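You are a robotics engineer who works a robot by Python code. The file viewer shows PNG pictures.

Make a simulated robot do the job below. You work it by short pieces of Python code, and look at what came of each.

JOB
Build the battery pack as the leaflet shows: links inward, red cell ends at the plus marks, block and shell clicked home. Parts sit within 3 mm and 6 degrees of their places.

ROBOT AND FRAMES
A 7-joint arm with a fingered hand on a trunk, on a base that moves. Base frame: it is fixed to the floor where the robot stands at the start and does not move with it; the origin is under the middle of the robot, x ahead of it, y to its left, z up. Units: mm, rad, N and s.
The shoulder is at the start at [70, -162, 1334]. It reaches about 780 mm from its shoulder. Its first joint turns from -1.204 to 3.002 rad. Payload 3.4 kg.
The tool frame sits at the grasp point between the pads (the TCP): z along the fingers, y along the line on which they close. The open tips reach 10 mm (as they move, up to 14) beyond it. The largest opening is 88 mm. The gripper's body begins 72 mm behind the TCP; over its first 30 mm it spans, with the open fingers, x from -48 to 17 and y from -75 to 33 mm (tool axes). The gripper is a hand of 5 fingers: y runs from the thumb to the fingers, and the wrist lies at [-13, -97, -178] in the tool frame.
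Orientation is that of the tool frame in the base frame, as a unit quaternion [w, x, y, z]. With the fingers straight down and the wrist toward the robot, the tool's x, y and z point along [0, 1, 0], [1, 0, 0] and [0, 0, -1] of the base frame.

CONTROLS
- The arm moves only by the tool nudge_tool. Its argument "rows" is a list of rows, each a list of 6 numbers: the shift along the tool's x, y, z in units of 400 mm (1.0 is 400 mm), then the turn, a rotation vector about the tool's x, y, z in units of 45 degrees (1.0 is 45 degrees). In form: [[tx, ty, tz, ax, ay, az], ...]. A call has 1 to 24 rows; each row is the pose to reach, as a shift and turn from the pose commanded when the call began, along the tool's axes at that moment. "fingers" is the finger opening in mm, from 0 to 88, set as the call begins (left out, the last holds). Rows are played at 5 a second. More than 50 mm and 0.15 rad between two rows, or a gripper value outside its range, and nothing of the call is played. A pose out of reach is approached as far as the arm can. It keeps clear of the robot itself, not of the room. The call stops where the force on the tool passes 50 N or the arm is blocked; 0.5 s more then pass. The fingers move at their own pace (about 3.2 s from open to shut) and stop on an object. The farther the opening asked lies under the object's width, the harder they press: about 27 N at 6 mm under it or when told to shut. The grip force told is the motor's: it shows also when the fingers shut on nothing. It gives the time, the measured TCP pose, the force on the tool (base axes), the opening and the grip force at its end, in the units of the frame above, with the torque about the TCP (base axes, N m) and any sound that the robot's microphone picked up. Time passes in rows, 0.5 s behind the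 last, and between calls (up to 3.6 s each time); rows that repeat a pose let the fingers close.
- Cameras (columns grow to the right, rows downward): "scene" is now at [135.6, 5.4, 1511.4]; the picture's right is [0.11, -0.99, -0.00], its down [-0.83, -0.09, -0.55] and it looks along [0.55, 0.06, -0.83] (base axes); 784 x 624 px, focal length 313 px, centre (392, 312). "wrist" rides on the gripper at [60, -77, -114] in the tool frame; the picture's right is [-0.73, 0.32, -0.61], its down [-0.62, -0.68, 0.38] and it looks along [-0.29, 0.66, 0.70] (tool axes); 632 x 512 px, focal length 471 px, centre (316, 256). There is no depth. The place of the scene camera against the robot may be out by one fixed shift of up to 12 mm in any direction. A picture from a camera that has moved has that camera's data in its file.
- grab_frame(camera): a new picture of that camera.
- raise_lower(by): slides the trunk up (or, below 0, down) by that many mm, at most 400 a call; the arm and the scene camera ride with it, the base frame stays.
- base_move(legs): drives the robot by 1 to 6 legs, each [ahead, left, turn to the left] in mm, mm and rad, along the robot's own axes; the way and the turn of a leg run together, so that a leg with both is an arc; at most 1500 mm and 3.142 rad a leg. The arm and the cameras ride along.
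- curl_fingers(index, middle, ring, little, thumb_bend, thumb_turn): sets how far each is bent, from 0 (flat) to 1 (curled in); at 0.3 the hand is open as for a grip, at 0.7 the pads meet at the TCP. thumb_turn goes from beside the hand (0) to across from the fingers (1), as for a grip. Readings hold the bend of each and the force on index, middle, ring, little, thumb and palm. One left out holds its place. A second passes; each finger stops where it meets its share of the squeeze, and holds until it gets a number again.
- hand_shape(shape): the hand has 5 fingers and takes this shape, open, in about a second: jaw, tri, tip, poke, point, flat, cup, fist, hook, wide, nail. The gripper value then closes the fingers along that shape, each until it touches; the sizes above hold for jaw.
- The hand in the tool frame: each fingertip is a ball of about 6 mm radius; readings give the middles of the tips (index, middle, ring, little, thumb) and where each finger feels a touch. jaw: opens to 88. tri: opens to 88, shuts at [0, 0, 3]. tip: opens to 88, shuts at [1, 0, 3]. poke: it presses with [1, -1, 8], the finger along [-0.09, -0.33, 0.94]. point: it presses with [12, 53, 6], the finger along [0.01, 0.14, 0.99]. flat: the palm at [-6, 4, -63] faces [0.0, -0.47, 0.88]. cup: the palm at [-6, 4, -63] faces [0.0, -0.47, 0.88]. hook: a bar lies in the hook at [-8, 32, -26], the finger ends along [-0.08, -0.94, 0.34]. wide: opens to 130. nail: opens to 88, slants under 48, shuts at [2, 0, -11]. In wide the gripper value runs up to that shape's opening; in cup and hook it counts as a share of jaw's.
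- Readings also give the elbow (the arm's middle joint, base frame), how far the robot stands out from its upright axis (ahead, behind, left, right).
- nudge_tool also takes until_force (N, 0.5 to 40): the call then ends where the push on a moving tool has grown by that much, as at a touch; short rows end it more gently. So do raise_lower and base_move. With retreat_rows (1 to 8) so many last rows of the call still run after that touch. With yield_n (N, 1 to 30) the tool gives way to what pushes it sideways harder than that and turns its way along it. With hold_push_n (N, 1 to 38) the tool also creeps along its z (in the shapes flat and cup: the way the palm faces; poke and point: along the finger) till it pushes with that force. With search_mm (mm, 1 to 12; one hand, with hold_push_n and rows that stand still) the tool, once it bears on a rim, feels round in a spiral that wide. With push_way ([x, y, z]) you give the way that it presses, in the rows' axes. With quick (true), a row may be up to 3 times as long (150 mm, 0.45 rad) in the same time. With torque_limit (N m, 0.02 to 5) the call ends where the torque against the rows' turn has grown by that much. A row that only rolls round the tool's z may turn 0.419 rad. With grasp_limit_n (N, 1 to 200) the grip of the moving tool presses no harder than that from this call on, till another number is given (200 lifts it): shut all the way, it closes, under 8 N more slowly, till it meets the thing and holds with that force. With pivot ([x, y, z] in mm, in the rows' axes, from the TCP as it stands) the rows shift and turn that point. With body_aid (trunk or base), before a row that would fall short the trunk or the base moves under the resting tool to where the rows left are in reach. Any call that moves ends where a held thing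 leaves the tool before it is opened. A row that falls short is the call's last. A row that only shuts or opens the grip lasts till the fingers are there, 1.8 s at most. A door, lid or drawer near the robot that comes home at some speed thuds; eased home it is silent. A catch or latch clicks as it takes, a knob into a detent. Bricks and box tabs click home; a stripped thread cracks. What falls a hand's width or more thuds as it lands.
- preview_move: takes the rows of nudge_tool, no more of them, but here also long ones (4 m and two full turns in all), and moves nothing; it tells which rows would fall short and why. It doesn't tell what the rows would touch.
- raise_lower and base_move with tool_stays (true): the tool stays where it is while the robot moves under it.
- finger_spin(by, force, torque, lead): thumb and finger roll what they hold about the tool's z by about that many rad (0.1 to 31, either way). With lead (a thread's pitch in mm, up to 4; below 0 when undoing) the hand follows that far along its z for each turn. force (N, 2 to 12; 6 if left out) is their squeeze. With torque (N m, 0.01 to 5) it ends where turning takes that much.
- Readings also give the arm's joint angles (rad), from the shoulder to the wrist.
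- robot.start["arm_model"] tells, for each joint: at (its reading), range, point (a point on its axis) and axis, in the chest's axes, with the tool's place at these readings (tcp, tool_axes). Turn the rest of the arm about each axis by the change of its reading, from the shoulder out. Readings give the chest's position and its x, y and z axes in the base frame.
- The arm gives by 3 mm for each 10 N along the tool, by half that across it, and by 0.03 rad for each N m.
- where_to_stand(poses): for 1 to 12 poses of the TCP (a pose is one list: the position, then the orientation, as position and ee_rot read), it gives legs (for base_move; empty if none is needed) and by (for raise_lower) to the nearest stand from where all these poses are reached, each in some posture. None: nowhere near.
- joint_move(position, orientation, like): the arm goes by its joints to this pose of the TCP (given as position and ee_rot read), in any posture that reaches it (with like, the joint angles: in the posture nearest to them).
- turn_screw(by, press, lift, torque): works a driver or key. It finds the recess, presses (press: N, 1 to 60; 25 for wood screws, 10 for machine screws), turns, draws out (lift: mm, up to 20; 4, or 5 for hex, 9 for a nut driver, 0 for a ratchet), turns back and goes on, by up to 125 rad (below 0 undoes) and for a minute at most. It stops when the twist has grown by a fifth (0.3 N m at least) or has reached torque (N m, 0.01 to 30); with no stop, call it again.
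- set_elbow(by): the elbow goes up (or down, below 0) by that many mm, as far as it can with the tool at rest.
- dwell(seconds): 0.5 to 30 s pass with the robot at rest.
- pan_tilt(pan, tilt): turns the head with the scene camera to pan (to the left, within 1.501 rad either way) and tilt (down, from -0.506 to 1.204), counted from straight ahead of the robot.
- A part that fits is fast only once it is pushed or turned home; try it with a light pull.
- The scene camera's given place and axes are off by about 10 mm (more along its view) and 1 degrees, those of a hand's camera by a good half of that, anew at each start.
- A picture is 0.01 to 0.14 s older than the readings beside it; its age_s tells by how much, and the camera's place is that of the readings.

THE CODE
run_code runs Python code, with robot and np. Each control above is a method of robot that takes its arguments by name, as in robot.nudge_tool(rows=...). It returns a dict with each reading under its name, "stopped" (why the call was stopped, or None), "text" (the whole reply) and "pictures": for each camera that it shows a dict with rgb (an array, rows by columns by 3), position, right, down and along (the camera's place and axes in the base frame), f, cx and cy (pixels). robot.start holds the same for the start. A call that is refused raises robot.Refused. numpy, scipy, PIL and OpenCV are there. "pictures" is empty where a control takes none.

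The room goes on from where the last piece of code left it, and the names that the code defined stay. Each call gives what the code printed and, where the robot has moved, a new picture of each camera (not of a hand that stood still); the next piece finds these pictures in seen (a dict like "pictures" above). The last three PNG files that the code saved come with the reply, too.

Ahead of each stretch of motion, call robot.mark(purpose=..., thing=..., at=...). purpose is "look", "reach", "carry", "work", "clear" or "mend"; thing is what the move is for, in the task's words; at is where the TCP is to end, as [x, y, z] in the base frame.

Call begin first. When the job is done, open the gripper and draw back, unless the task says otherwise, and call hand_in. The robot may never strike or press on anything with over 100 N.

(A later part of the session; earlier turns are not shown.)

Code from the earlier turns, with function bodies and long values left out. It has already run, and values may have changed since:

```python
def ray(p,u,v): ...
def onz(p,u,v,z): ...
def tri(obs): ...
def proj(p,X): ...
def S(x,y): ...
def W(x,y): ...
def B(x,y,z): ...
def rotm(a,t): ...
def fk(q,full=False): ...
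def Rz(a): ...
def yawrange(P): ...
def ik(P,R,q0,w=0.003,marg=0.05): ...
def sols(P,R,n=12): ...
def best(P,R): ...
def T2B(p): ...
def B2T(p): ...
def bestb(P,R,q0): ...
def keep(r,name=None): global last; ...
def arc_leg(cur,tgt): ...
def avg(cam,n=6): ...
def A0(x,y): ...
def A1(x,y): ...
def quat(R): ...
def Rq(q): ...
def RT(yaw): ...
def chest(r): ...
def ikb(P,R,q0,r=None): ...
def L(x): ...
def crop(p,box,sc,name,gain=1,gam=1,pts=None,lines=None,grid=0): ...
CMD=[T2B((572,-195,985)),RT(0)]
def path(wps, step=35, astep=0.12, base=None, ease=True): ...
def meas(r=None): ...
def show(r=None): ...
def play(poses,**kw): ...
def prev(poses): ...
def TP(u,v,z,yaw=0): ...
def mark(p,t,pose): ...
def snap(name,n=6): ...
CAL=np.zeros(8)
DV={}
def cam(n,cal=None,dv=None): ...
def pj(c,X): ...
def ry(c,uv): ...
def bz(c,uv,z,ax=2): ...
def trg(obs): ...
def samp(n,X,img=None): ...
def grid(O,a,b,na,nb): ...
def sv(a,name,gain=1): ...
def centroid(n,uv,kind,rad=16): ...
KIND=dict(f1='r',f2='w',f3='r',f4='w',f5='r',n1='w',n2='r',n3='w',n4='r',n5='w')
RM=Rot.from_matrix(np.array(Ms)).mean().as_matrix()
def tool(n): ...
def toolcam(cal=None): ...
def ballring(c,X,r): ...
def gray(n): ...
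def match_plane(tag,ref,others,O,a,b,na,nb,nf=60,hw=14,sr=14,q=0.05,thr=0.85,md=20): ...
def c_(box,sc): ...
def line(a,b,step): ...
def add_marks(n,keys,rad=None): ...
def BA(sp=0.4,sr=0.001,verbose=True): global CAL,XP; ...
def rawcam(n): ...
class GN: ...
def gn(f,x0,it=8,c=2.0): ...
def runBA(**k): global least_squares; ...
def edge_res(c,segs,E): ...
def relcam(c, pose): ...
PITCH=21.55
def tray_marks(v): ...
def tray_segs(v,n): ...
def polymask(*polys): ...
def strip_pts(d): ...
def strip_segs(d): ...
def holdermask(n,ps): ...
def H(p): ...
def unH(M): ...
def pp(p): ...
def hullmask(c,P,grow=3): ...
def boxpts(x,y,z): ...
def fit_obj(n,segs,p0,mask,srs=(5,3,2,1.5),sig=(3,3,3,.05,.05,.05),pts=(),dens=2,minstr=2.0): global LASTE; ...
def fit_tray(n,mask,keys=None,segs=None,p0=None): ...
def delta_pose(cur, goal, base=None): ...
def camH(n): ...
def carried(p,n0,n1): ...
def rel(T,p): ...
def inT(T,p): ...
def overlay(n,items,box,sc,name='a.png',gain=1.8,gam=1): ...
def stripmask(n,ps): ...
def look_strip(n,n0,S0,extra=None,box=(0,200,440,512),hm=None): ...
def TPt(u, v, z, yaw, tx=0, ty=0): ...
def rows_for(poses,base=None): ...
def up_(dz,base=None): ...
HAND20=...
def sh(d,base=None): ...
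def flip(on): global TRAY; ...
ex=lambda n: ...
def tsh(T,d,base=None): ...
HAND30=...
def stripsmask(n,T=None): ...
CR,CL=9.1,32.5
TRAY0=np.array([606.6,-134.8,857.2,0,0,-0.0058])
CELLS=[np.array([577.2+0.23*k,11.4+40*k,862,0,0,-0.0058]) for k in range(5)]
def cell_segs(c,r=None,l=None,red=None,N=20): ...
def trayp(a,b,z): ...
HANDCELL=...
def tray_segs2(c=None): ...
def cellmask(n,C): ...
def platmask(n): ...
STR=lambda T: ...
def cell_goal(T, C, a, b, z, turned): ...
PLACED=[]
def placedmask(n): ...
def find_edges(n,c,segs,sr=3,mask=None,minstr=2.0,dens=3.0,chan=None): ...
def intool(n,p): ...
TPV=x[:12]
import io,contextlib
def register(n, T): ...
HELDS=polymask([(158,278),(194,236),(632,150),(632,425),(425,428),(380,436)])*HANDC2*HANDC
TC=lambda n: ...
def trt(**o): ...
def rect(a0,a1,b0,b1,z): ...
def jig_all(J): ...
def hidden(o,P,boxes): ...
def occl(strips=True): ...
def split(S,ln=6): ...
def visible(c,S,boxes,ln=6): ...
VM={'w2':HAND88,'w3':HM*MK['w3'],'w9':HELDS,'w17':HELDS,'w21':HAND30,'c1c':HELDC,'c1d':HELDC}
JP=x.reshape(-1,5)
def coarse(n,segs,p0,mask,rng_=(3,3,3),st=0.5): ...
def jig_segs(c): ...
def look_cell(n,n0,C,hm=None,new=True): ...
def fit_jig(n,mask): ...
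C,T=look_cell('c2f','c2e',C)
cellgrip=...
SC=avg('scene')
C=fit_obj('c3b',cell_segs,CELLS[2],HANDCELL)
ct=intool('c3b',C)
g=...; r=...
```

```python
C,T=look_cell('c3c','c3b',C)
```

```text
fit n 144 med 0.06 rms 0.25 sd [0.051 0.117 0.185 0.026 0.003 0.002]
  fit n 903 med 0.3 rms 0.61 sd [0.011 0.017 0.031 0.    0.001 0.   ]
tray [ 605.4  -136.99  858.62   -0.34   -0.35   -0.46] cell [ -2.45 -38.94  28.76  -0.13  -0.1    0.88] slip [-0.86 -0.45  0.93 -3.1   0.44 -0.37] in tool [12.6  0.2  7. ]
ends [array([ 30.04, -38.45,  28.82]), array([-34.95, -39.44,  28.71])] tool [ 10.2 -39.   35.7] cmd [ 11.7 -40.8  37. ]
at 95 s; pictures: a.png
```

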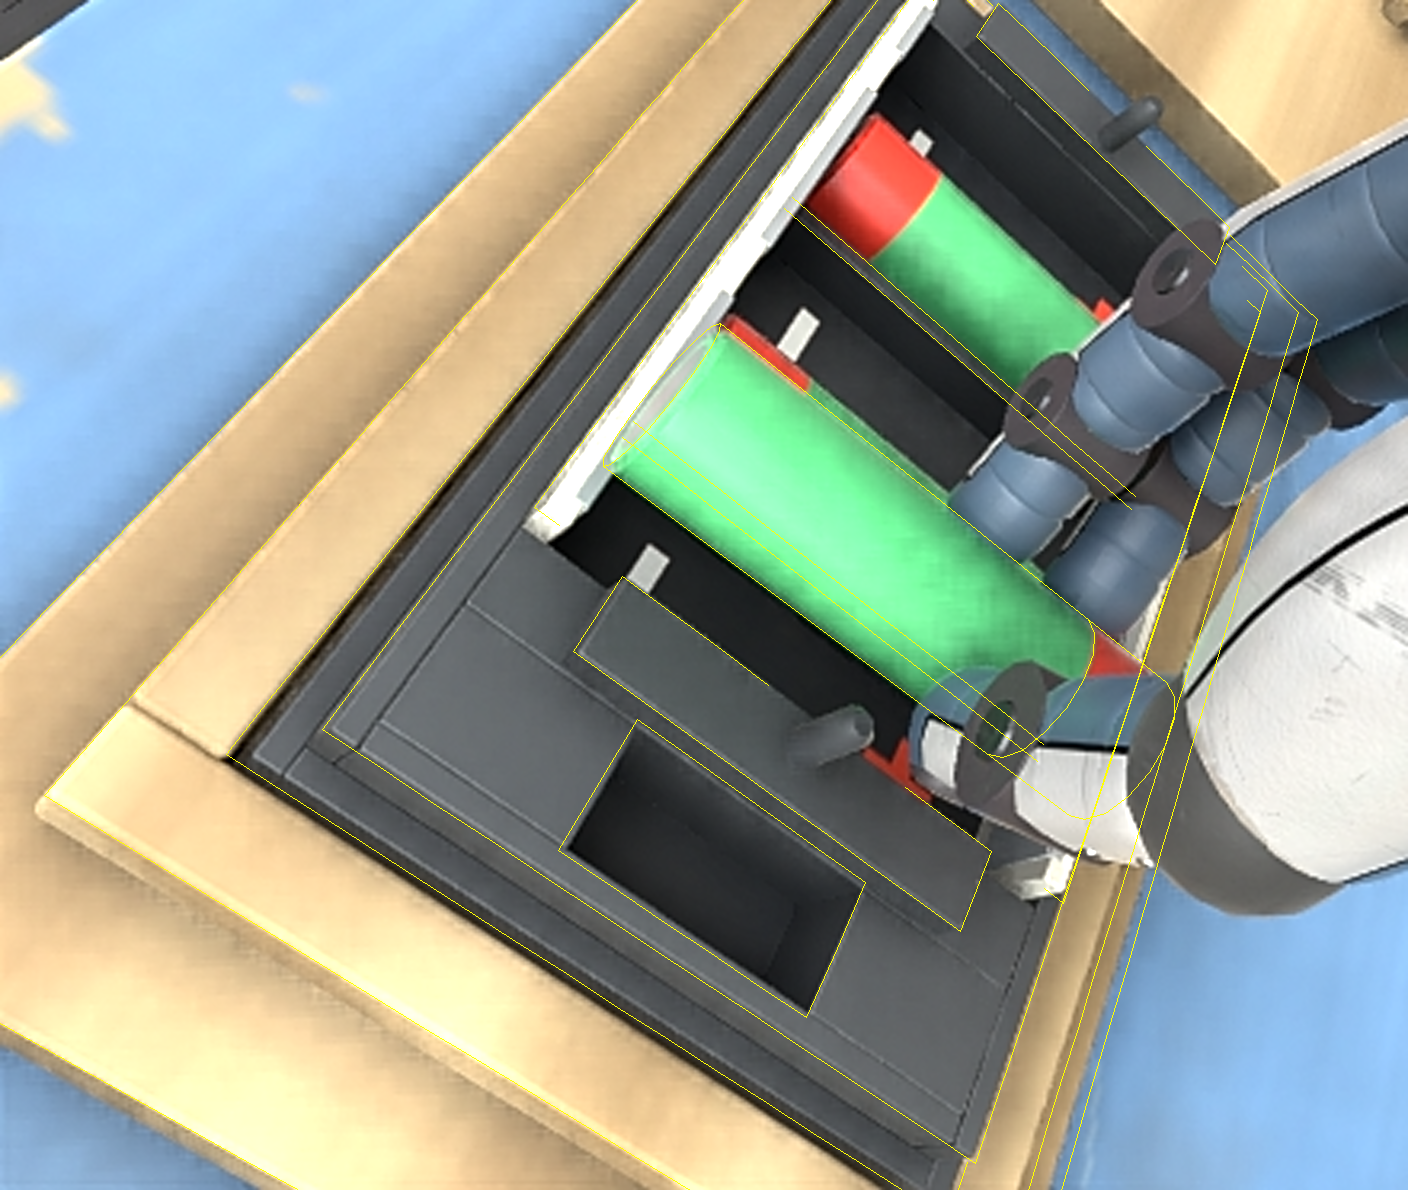

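```python
VM.update({'c2d':HANDCELL*polymask([(218,318),(254,272),(266,275),(365,360),(290,372)]),'c2f':HANDCELL*polymask([(218,322),(254,276),(266,279),(365,362),(290,376)]),'c3c':HANDCELL*cellmask('c3c',C),'w18':HELDS,'w11':HELDS})
# tray's own sharp features: oa, bR, bL, wh, pa, pb, ph, qa, qb ; wood rows free
def own(y):
    oa,bR,bL,wh,pa,pb,ph,qa,qb,wb,rh,rt=y
    S=rect(-oa,oa,bR,bL,wh)+rect(-pa,pa,wb,pb,ph)+rect(-pa,pa,-pb,-wb,ph)+rect(-qa,qa,qb,-pb,wh)
    for j in(1.5,.5,-.5,-1.5):
        b=j*PITCH;S+=[((-32,b+rt,rh),(32,b+rt,rh),(0,-1,0)),((-32,b-rt,rh),(32,b-rt,rh),(0,1,0))]
    for sa in(1,-1):
        for sb in(1,-1):S.append(((sa*pa,sb*wb,wh),(sa*37,sb*wb,wh),(0,sb,0)))
    return S
Y0=np.array([40,-79.8,63,13.6,25.9,62.1,18.4,15.4,-76.9,52.6,8.9,1.26])
names=list(VM);PL={'c2d':[4],'c2f':[4],'c3c':[4,2]}
poses={n:TRAY0.copy() for n in names}
with contextlib.redirect_stdout(io.StringIO()):
    for n in('c2d','c2f','c3c','w18','w11'):
        PLACED[:]=PL.get(n,[]);poses[n]=fit_jig(n,VM[n])
MKS={}
M=tray_marks(TPV)
for n in names:
    c=relcam(cam(n),poses[n]);MKS[n]=[];PLACED[:]=PL.get(n,[])
    for k in KIND:
        P=M[k]+np.array(boxpts((-6,0,6) if KIND[k]=='r' else (-2.5,2.5),(-6,0,6),(0.1,)));cs=pj(c,P)
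        ribs=[(-33,33,j*PITCH-1.3,j*PITCH+1.3,0,9) for j in(1.5,.5,-.5,-1.5)]
        if cs.min()<1 or cs[:,0].max()>630 or cs[:,1].max()>510 or min(VM[n][int(v),int(u)] for u,v in cs)<0.5 or hidden(c[0],P,occl(2)[1:]+ribs).any():continue
        MKS[n].append((M[k],centroid(n,pj(c,M[k]),KIND[k],int(470*9/np.linalg.norm(M[k]-c[0])))))
x=np.r_[Y0,JP[:3].ravel(),np.concatenate([poses[n] for n in names])]
allsegs=lambda x:jig_all(x[12:27].reshape(3,5))+own(x[:12])
for sr in(2.5,2,1.5):
    Es={}
    for j,n in enumerate(names):
        c=relcam(cam(n),x[27+6*j:33+6*j]);PLACED[:]=PL.get(n,[])
        vs=visible(c,allsegs(x),occl(0 if n in('w2','w3','w9','w11') else 2))
        Es[n]=[(vs[i][0],u) for i,u in find_edges(n,c,[g for _,g in vs],sr,VM[n],minstr=3)]
    Wt={n:np.array([1/1.2 if i<12 else 1/0.4 for i,u in Es[n]]) for n in names}
    def f(x):
        r=[(x[:12]-Y0)/0.5,(x[12:27]-JP[:3].ravel())/0.5];S=allsegs(x)
        for j,n in enumerate(names):
            ps=x[27+6*j:33+6*j];c=relcam(cam(n),ps)
            r+=[edge_res(c,S,Es[n])*Wt[n],(ps-TRAY0)/np.array([2,2,2,.002,.002,.002])]+[(pj(c,P)-u)/0.1 for P,u in MKS[n]]
        return np.concatenate(r)
    o=gn(f,x,c=1,it=6);x=o.x
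PLACED[:]=[4,2];YO=x[:12];JW=x[12:27].reshape(3,5);print(YO.round(2));print(JW.round(2))
for j,n in enumerate(names):
    r=edge_res(relcam(cam(n),x[27+6*j:33+6*j]),allsegs(x),Es[n]);print(n,len(MKS[n]),pp(x[27+6*j:33+6*j]),np.median(np.abs(r[Wt[n]>1])).round(2),np.median(np.abs(r[Wt[n]<1])).round(2))
```

```text
[ 39.9  -79.62  63.19  13.76  25.75  62.66  18.32  15.48 -76.83  52.63   8.8    1.22]
[[ -64.71   64.41 -108.22   90.86   -4.24]
 [ -53.9    53.52  -93.94   76.73    4.57]
 [ -44.27   44.    -83.42   67.15    4.68]]
w2 9 [ 606.59 -134.8   857.1    -0.01   -0.41   -0.32] 0.13 0.1
w3 7 [ 606.57 -134.78  857.23    0.22   -0.25   -0.26] 0.09 0.14
w9 5 [ 606.51 -134.74  857.39    0.14    0.11   -0.35] 0.06 0.32
w17 4 [ 606.63 -135.08  857.74   -0.52    0.09   -0.3 ] 0.08 0.45
w21 5 [ 606.86 -135.01  857.63   -0.53    0.37   -0.23] 0.08 0.37
c1c 3 [ 606.35 -135.11  856.57   -0.34   -0.26   -0.2 ] 0.12 0.17
c1d 3 [ 606.32 -135.04  856.79   -0.22   -0.12   -0.28] 0.1 0.14
c2d 0 [ 606.06 -136.47  857.04    0.19   -0.37   -0.29] 0.3 0.28
c2f 0 [ 606.33 -136.27  857.2     0.17   -0.4    -0.29] 0.32 0.26
c3c 0 [ 604.98 -136.72  858.49   -0.34   -0.38   -0.46] 0.23 0.4
w18 5 [ 606.67 -134.78  856.39   -0.3     0.09   -0.33] 0.12 0.5
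w11 2 [ 606.56 -135.86  859.66    0.38    0.01   -0.41] 0.15 0.32
at 95 s; pictures: none, as the robot has not moved
```

```python
CAL_old=CAL.copy();geo=x[:27].copy()
def relcam_s(c,pose,sc):
    q=relcam(c,pose);return (q[0]/sc,)+q[1:]
z=np.r_[geo,CAL,TRAY0[[0,1,2,5]],1.0,np.concatenate([DV.get(n,np.zeros(6)) for n in names])]
def f(z):
    cal=z[27:35];tp=np.r_[z[35:38],0,0,z[38]];S=allsegs(z)
    r=[(z[:27]-geo)/0.5,(RM@(cal[3:6]-CAL_old[3:6]))/np.array([3,3,.3]),cal[:3]/0.01,cal[6:]/np.array([3,.01])]
    for j,n in enumerate(names):
        dv=z[40+6*j:46+6*j];c=relcam_s(cam(n,cal,dv),tp,z[39])
        r+=[edge_res(c,S,Es[n])*Wt[n]*0.4,dv/np.array([.0015]*3+[.8]*3)]+[(pj(c,P)-u)/0.15 for P,u in MKS[n]]
    return np.concatenate(r)
o=gn(f,z,c=0.5,it=8);z=o.x
print('CAL',z[27:35].round(4).tolist(),CAL_old.round(4).tolist(),RM@z[30:33],'tray',z[35:40].round(4).tolist(),o.sd[27:40].round(4).tolist());print(z[:12].round(2))
for j,n in enumerate(names):print(n,(z[40+6*j:43+6*j]*1000).round(1),z[43+6*j:46+6*j].round(2))
```

```text
CAL [-0.0041, 0.0077, -0.0107, -3.5954, -1.9952, -11.8069, -1.6138, -0.0046] [-0.0048, 0.0061, -0.0036, -3.6621, -0.9665, -12.4219, 0.1074, 0.0003] [ 7.279 -7.554 -6.801] tray [606.3052, -135.1885, 858.6712, -0.002, 0.9973] [0.0049, 0.0035, 0.0055, 0.641, 0.8297, 0.5991, 0.8943, 0.0018, 0.374, 0.3325, 1.2654, 0.008, 0.0067]
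[ 39.95 -79.64  63.17  13.56  25.76  62.63  18.14  15.5  -76.83  52.61   8.58   1.22]
w2 [-0.2  4.7 -2.8] [0.73 0.02 1.01]
w3 [-1.8  4.6 -1.5] [ 0.66  0.22 -0.04]
w9 [ 0.8  1.2 -0.3] [-0.28 -0.61 -0.72]
w17 [ 0.8 -1.9 -1.5] [-0.71 -0.17  0.93]
w21 [-0.9  0.   0.1] [ 0.16  0.14 -0.19]
c1c [2.8 0.5 0.4] [-1.03 -0.18  0.49]
c1d [ 0.3 -0.8  0.4] [-0.15 -0.5  -0.39]
c2d [-2.3  0.  -2.1] [0.1  2.2  0.05]
c2f [-1.5  0.2 -2.1] [-0.14  1.93 -0.02]
c3c [ 6.2 10.   0.9] [ 3.51 -0.01 -1.37]
w18 [-1.3  0.2  0. ] [ 0.22 -0.07  0.78]
w11 [-0.3 -2.6  1.5] [-1.36  0.45 -2.69]
at 95 s; pictures: none, as the robot has not moved
```

```python
def fit_jig(n,mask,wood=0.33):
    c=TC(n);S=jig_all(JW)+own(YO);vs=visible(c,S,occl(2));sg=[g for _,g in vs]
    p=coarse(n,sg,TRAY0,mask);x=p.copy()
    for sr in(2.5,2,1.5):
        E=find_edges(n,relcam(cam(n),x),sg,sr,mask,minstr=3);w=np.array([wood if vs[i][0]<12 else 1 for i,u in E])
        o=gn(lambda x:np.r_[edge_res(relcam(cam(n),x),sg,E)*w/0.4,np.tile((x-TRAY0)/np.array([9,9,9,.003,.003,.003]),20)],x,c=1);x=o.x
    r=np.abs(edge_res(relcam(cam(n),x),sg,E));print('  jig n',(w==1).sum(),len(w),'med',np.median(r[w==1]).round(2),np.median(r).round(2))
    return x
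def jig_segs(c): return [g for _,g in visible(c,jig_all(JW)+own(YO),occl(2))]
C,T=look_cell('c3c','c3c',C,new=False)
g=delta_pose(C,cell_goal(T,C,-0.6,-42.6,28.2,False));r=play([g,g])
```

```text
fit n 154 med 0.26 rms 0.5 sd [0.047 0.158 0.231 0.097 0.003 0.007]
  jig n 438 890 med 0.29 0.4
tray [ 604.95 -136.7   858.42   -0.32   -0.08   -0.39] cell [ -5.49 -43.68  36.31  15.75   6.41   4.96] slip [-3.33 -4.43  7.36 15.92  6.76  4.18] in tool [16.  -4.2 -0.4]
ends [array([ 26.69, -40.89,  32.68]), array([-37.67, -46.47,  39.94])] tool [ 10.4 -39.3  35.9] cmd [ 11.7 -40.8  37. ]
t 96.0 stopped None | TCP [ 621.5 -176.6  888.2] cmd [ 623.3 -176.3  888.2] yaw 85.9 z [ 0.114 -0.009 -0.993] | F [-0.1  1.  -0.3] M [-0.   -0.01 -0.01] | w 11.9 10.3 [5.0, 3.8, 0.0, 0.1, 9.0, 0.0]
  q [1.093, 1.136, -1.909, 1.426, -0.693, 0.634, 1.185] tips [[8.1, 11.6, 4.1], [-7.4, 12.2, 2.9], [-21.0, -3.4, -54.5], [-32.4, -4.2, -58.8], [0.9, -11.6, 1.7]] chest [ 227.3  117.2 1333.6]
   touch [[8.1, 9.1, 5.4], [-7.7, 9.4, 4.3], None, None, [1.3, -7.7, 4.0]]
   joints allow a turn about the tool's z of [2.443, -3.84]
at 96 s; pictures: scene, wrist, a.png
```

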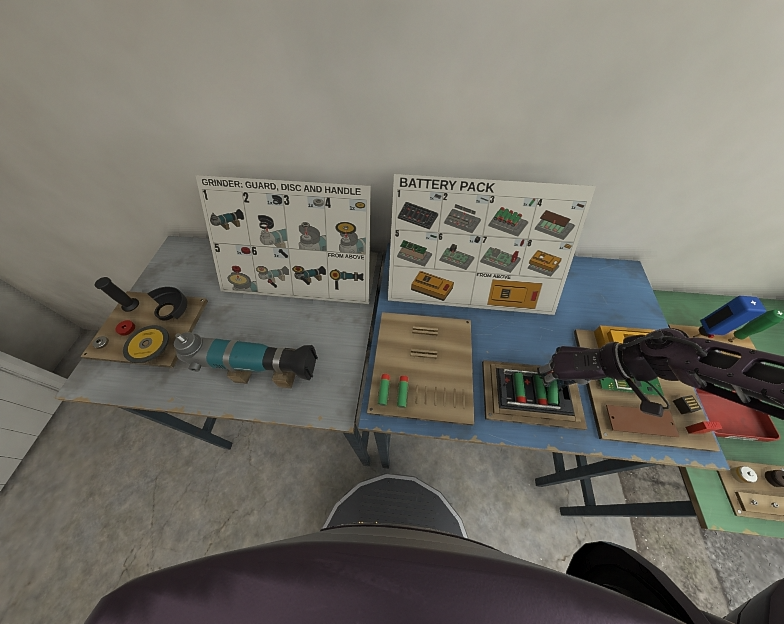

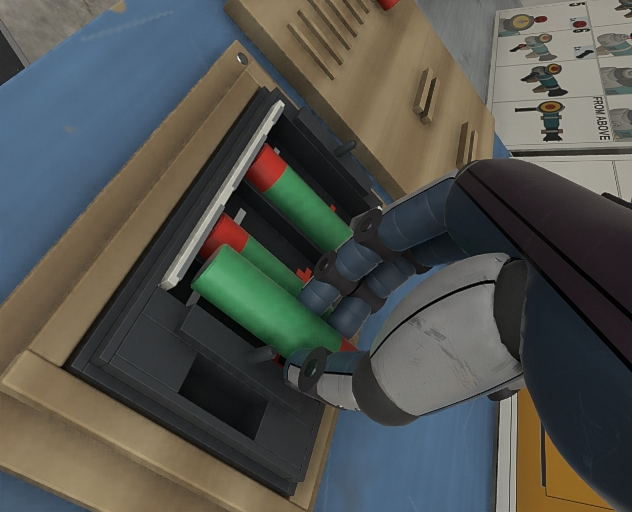

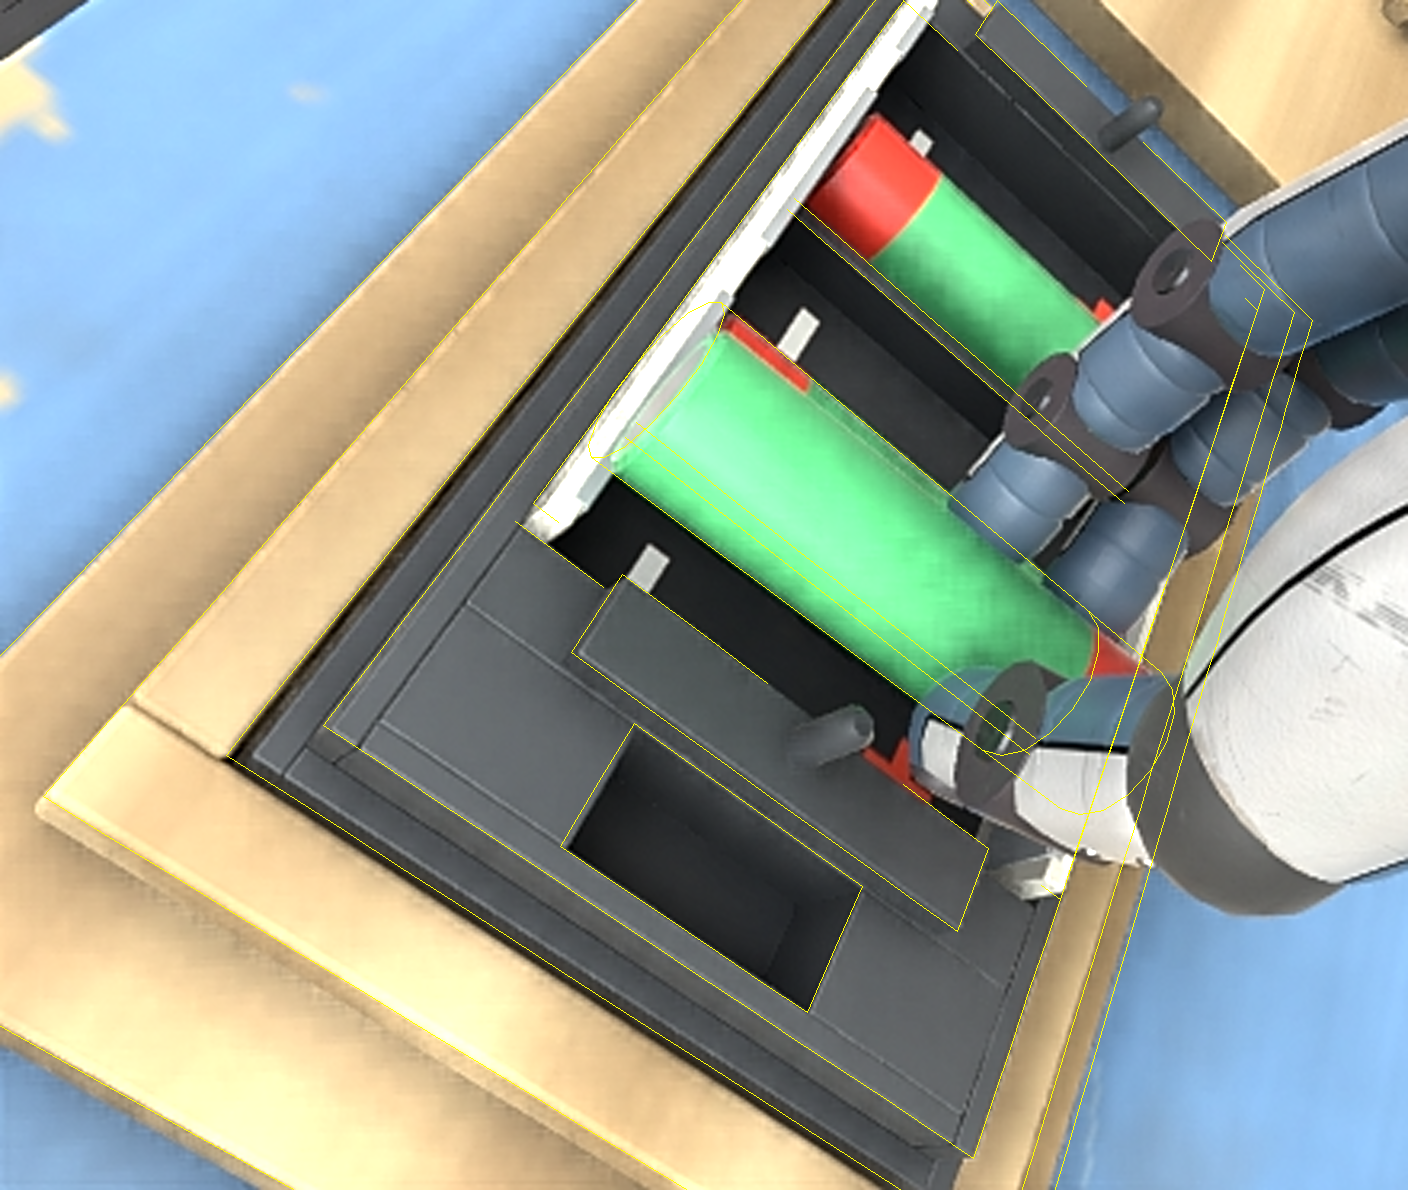

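```python
C,T=look_cell('c3d','c3c',C)
```

```text
fit n 138 med 0.19 rms 0.44 sd [0.099 0.09  0.25  0.011 0.003 0.002]
  jig n 448 966 med 0.25 0.32
tray [ 606.39 -135.79  857.51   -0.17    0.37   -0.24] cell [  1.3  -40.47  21.69  21.83  -0.49   0.53] slip [ 2.12  1.98 -7.97  6.96  0.17  0.29] in tool [14.9 -0.1  7. ]
ends [array([ 33.79, -40.17,  21.97]), array([-31.2 , -40.77,  21.41])] tool [ 15.3 -41.4  30.4] cmd [ 16.9 -41.4  31. ]
at 96 s; pictures: a.png
```

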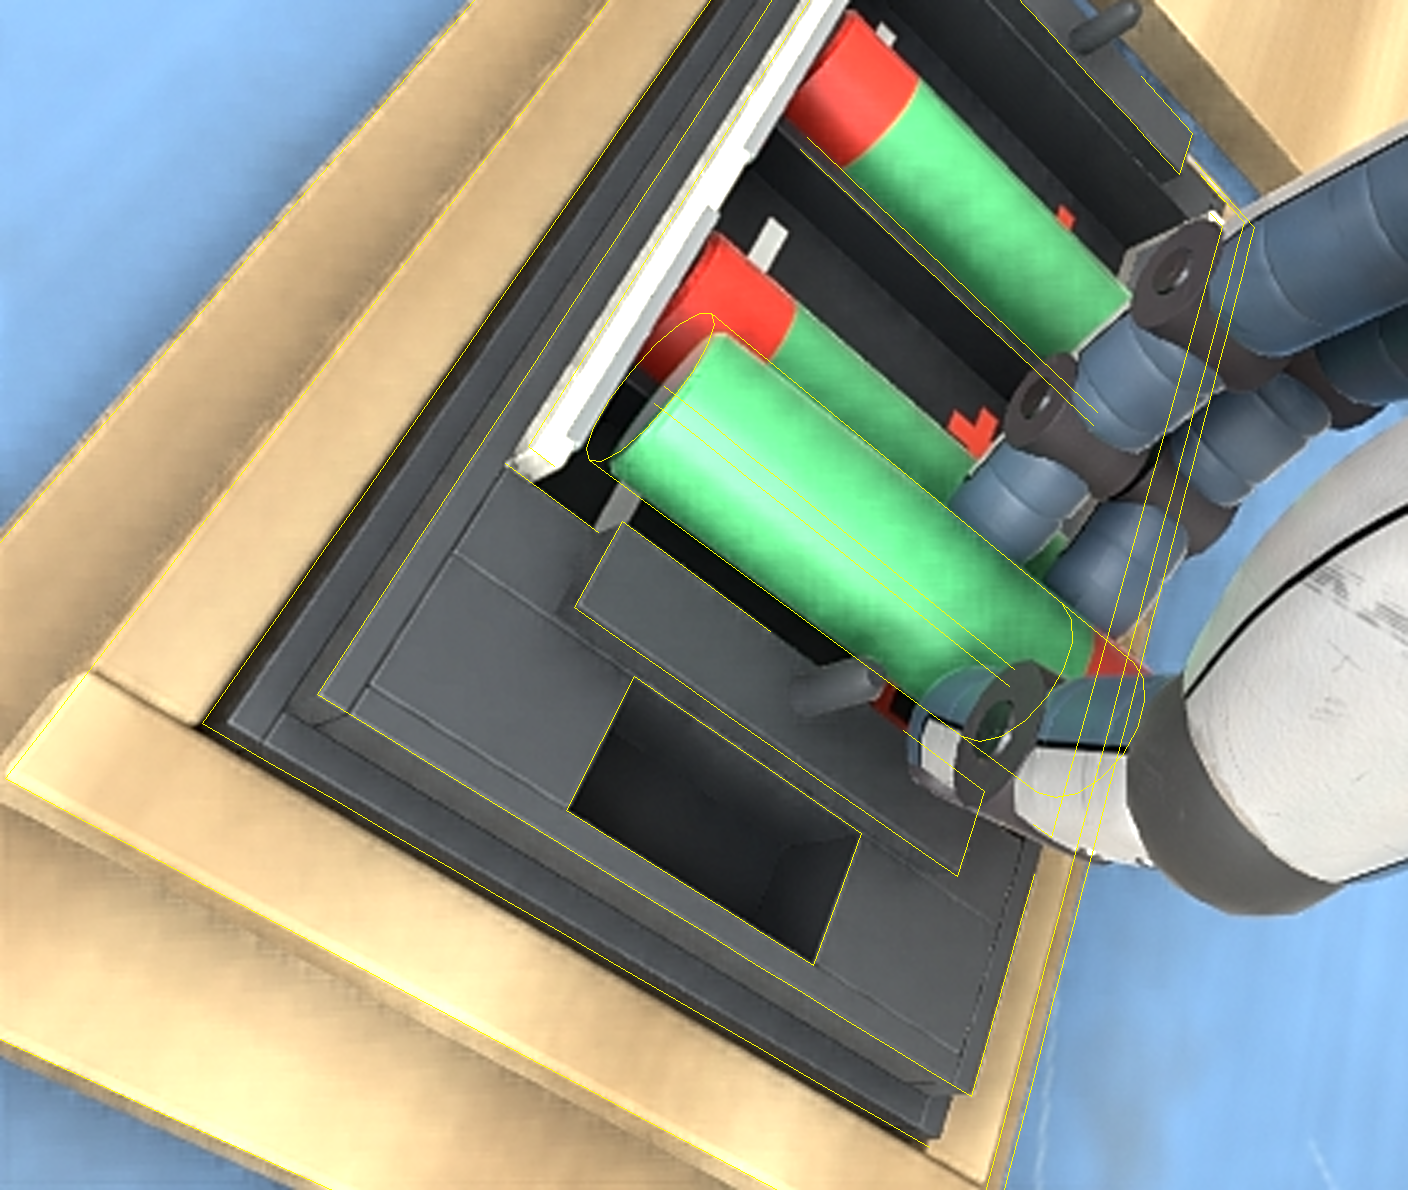

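```python
def fromtool(n,p):
    P,R=tool(n);M=np.eye(4);M[:3,:3]=R;M[:3,3]=P;return unH(M@H(p))
Cb=fit_obj('c3b',cell_segs,CELLS[2],HANDCELL)
Cc=fit_obj('c3c',cell_segs,carried(Cb,'c3b','c3c'),HANDCELL)
def look_cell(n,n0,C,hm=None,new=True,srs=(2.5,1.5,1.5)):
    hm=HANDCELL if hm is None else hm
    if new:snap(n,8)
    C0=carried(C,n0,n);C=fit_obj(n,cell_segs,C0,hm,srs)
    T=fit_jig(n,hm*cellmask(n,C));print('tray',pp(T),'cell',pp(rel(T,C)),'slip',pp(rel(C0,C)),'in tool',intool(n,C)[:3].round(1))
    print('ends',[(H(rel(T,C))@np.r_[x,0,0,1])[:3].round(2) for x in(CL,-CL)],'tool',(np.linalg.inv(H(T))@np.r_[tool(n)[0],1])[:3].round(1),'cmd',(np.linalg.inv(H(TRAY0))@np.r_[B2T(CMD[0]),1])[:3].round(1))
    overlay(n,[(C,cell_segs),(T,jig_segs)]+STR(T),(0,100,440,512),3,gain=1.5);return C,T
C,T=look_cell('c3d','c3c',Cc,new=False)
```

```text
fit n 147 med 0.07 rms 0.33 sd [0.046 0.113 0.161 0.021 0.003 0.002]
  fit n 144 med 0.06 rms 0.25 sd [0.051 0.117 0.185 0.026 0.003 0.002]
  fit n 144 med 0.13 rms 0.26 sd [0.043 0.13  0.179 0.022 0.002 0.002]
  jig n 448 966 med 0.25 0.32
tray [ 606.39 -135.79  857.51   -0.17    0.37   -0.24] cell [  4.45 -39.7   20.86   1.34  -9.44  -5.03] slip [ 0.6   0.74 -1.17  1.72 -2.03 -1.16] in tool [12.   0.9  8.2]
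ends [array([ 36.39, -42.51,  26.19]), array([-27.49, -36.88,  15.53])] tool [ 15.3 -41.4  30.4] cmd [ 16.9 -41.4  31. ]
at 96 s; pictures: a.png
```

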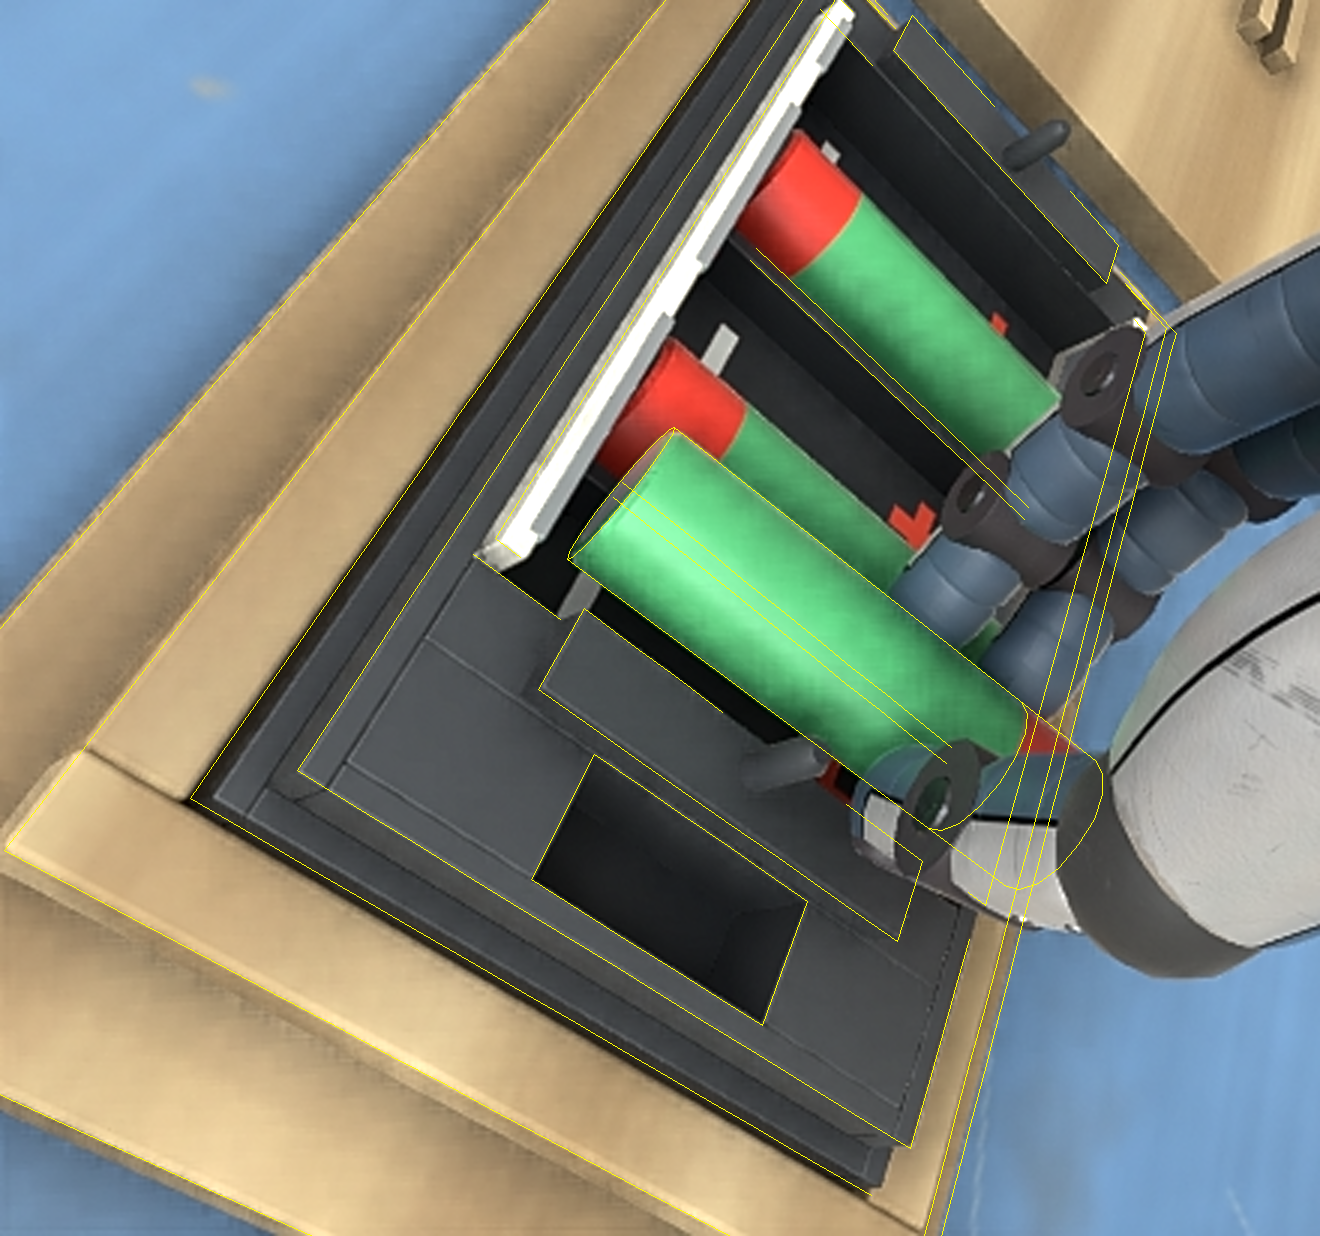

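```python
C=carried(Cb,'c3b','c3d');print(pp(rel(T,C)))
g=delta_pose(C,cell_goal(T,C,0.2,-42.7,27,False));mark('mend','cell',g);r=play(line(CMD,g,3)+[g])
```

```text
[  4.66 -39.94  21.16   2.53  -7.85  -3.52]
t 96.9 stopped None | TCP [ 619.1 -177.   892.9] cmd [ 620.  -178.3  892.3] yaw 88.9 z [-0.023 -0.002 -1.   ] | F [ 0.   0.9 -0.4] M [ 0.01 -0.01 -0.02] | w 11.9 9.7 [5.1, 3.7, 0.1, 0.1, 8.8, 0.0]
  q [1.141, 1.072, -1.943, 1.318, -0.703, 0.82, 1.25] tips [[8.1, 11.6, 4.1], [-7.4, 12.2, 2.9], [-21.0, -3.4, -54.5], [-32.4, -4.2, -58.8], [0.9, -11.6, 1.7]] chest [ 226.9  117.1 1333.6]
   touch [[8.2, 8.0, 4.2], [-7.4, 8.6, 4.0], None, None, [1.6, -7.1, 4.0]]
   joints allow a turn about the tool's z of [3.316, -4.014]
at 97 s; pictures: scene, wrist
```

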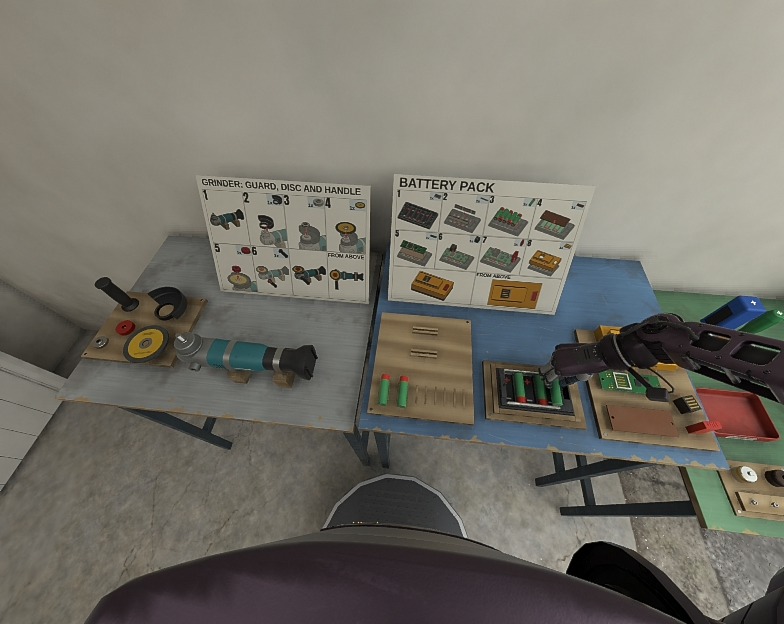

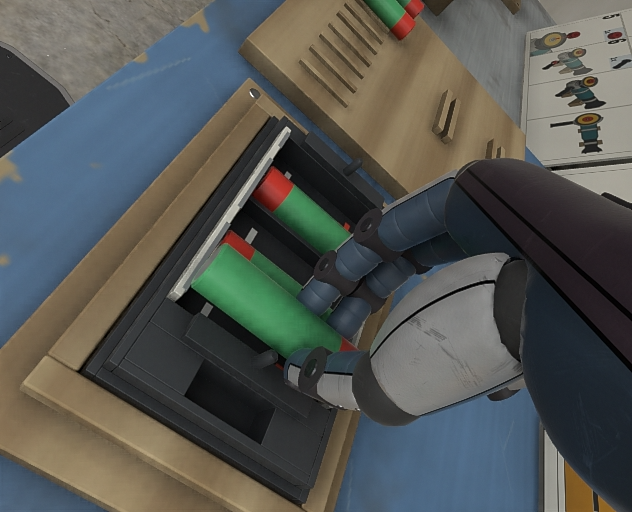

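```python
C,T=look_cell('c3e','c3d',C)
```

```text
fit n 146 med 0.15 rms 0.27 sd [0.047 0.12  0.186 0.023 0.003 0.002]
  jig n 428 896 med 0.27 0.31
tray [ 605.78 -135.1   858.24   -0.23   -0.1    -0.31] cell [ -0.52 -41.87  26.3    4.34  -0.36  -1.76] slip [-0.4   0.09  0.05  1.79 -0.91 -1.4 ] in tool [12.1  0.7  7.8]
ends [array([ 31.96, -42.87,  26.5 ]), array([-33.01, -40.87,  26.09])] tool [ 11.8 -42.8  33.8] cmd [ 13.7 -43.4  35.1]
at 97 s; pictures: a.png
```

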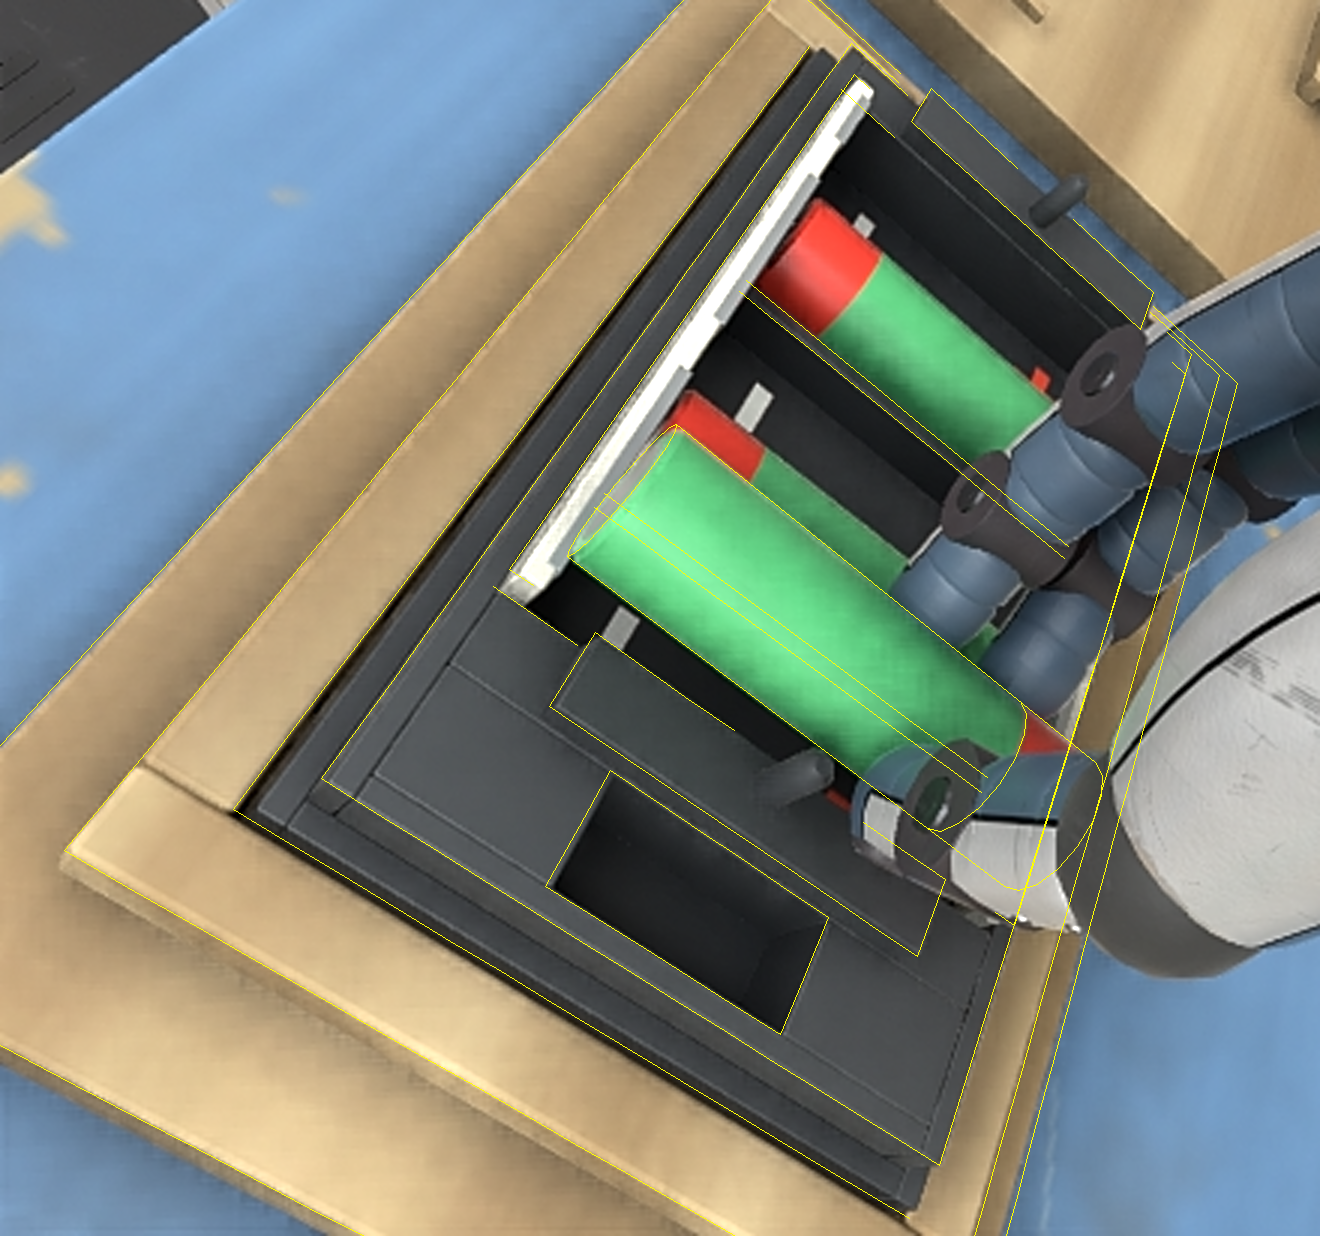

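```python
def yawed(g,deg): return (g[0],Rz(np.radians(deg))@g[1])
g=yawed(tsh(T,(0.2,-0.3,0)),1.1);mark('carry','cell',up_(-7,g))
r=play([up_(-d,g) for d in(1.5,3.5,5,6.3,7.3)],until_force=2.0)
```

```text
t 98.2 stopped None | TCP [ 619.1 -177.8  886.1] cmd [ 620.2 -178.6  885. ] yaw 90.3 z [-0.024 -0.    -1.   ] | F [1.7 0.9 0.2] M [0.   0.   0.03] | w 11.9 9.6 [5.1, 3.7, 0.0, 0.0, 8.8, 0.1]
  q [1.121, 1.049, -1.934, 1.279, -0.693, 0.838, 1.215] tips [[8.1, 11.6, 4.1], [-7.4, 12.2, 2.9], [-21.0, -3.4, -54.5], [-32.4, -4.2, -58.8], [0.9, -11.6, 1.7]] chest [ 227.2  117.  1333.6]
   touch [[8.8, 8.9, 4.7], [-6.8, 9.3, 4.3], None, None, [1.0, -8.0, 4.3]]
   joints allow a turn about the tool's z of [3.316, -4.014]
at 98 s; pictures: scene, wrist
```

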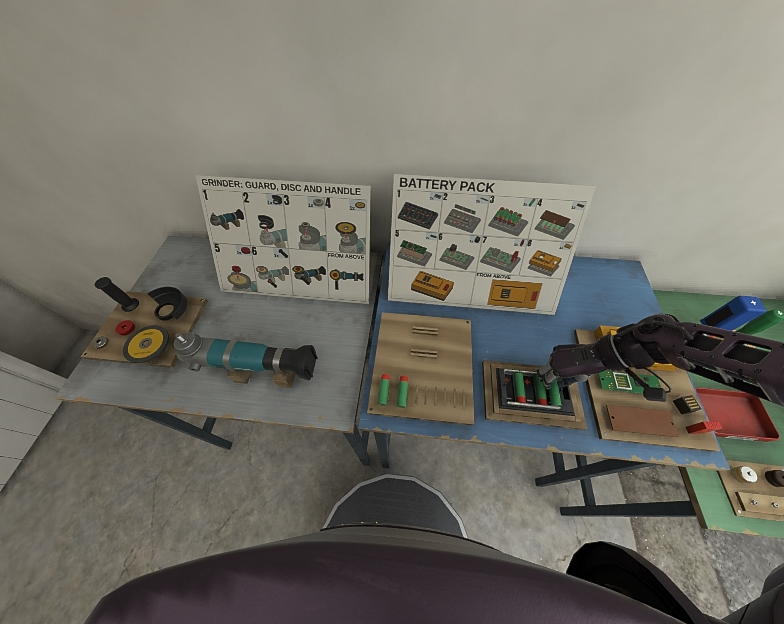

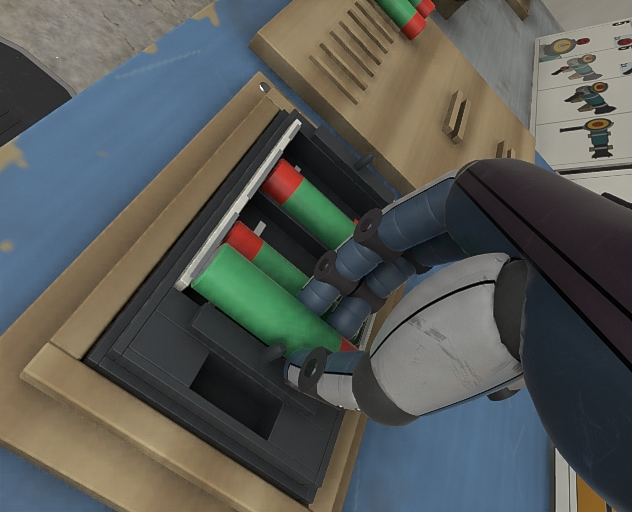

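```python
C,T=look_cell('c3f','c3e',C)
```

```text
fit n 137 med 0.97 rms 0.89 sd [0.045 0.115 0.189 0.056 0.003 0.002]
  jig n 400 884 med 0.21 0.26
tray [ 606.32 -134.53  857.41   -0.19   -0.13   -0.29] cell [  0.59 -41.45  19.06   2.51  -1.31  -1.1 ] slip [ 0.31  0.37 -0.62 -1.9  -0.96 -0.49] in tool [11.8  1.1  8.4]
ends [array([ 33.07, -42.08,  19.8 ]), array([-31.9 , -40.83,  18.32])] tool [ 12.6 -42.5  27.2] cmd [ 13.9 -43.7  27.8]
at 98 s; pictures: a.png
```

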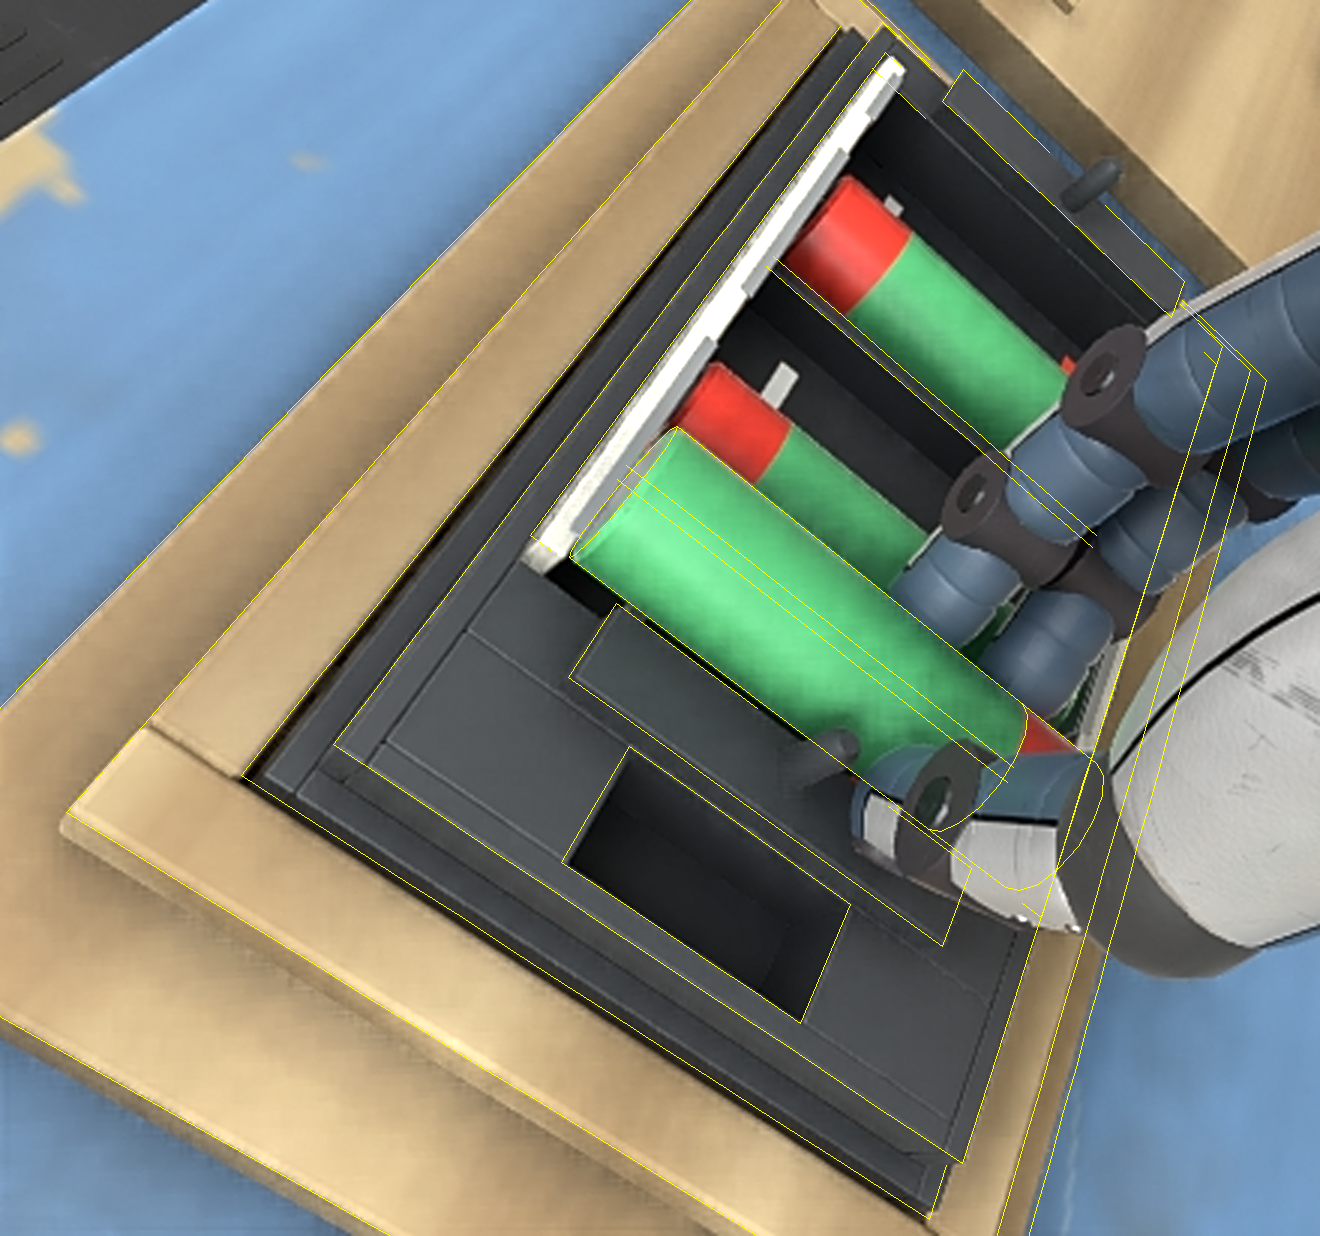

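```python
g=tsh(T,(0,-0.7,0));mark('clear','cell',up_(20,g))
play([up_(0.3,g),up_(0.5,g),up_(1.0,g),up_(6,g)],fingers=24)
PLACED.append(5)
g=cellgrip(3,4,4.5)
ps=path([up_(16),TP(612,-130,912,90.7),TP(585,105,903,90.7),up_(22,g)],step=36)+[up_(15,g)];print(len(ps))
mark('reach','cell',g);r=play(ps)
```

```text
t 100.0 stopped None | TCP [ 619.8 -177.2  891. ] cmd [ 620.2 -179.3  891. ] yaw 90.1 z [-0.025 -0.002 -1.   ] | F [ 0.1  0.7 -1. ] M [-0.04  0.01 -0.02] | w 24.2 0.1 [0.0, 0.0, 0.0, 0.0, 0.0, 0.0]
  q [1.136, 1.058, -1.936, 1.293, -0.703, 0.841, 1.23] tips [[8.1, 18.1, 4.2], [-6.4, 17.9, 2.8], [-20.9, -6.5, -46.4], [-31.2, -6.5, -52.6], [-0.2, -18.6, 3.1]] chest [ 227.1  117.1 1333.6]
   joints allow a turn about the tool's z of [3.316, -4.014]
12
t 102.9 stopped None | TCP [581.4 132.4 881.3] cmd [581.9 131.1 881.5] yaw 90.6 z [ 0.004 -0.001 -1.   ] | F [0.3 0.1 0.4] M [-0.03  0.01 -0.05] | w 24.2 0.0 [0.0, 0.0, 0.0, 0.0, 0.0, 0.1]
  q [1.161, 0.518, -2.046, 1.738, -1.943, 0.377, 2.885] tips [[8.1, 18.1, 4.2], [-6.4, 17.9, 2.8], [-20.9, -6.5, -46.4], [-30.2, -5.3, -52.4], [-0.2, -18.6, 3.1]] chest [ 229.1  118.4 1334.7]
   joints allow a turn about the tool's z of [0.0, 0.0]
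at 103 s; pictures: scene, wrist
```

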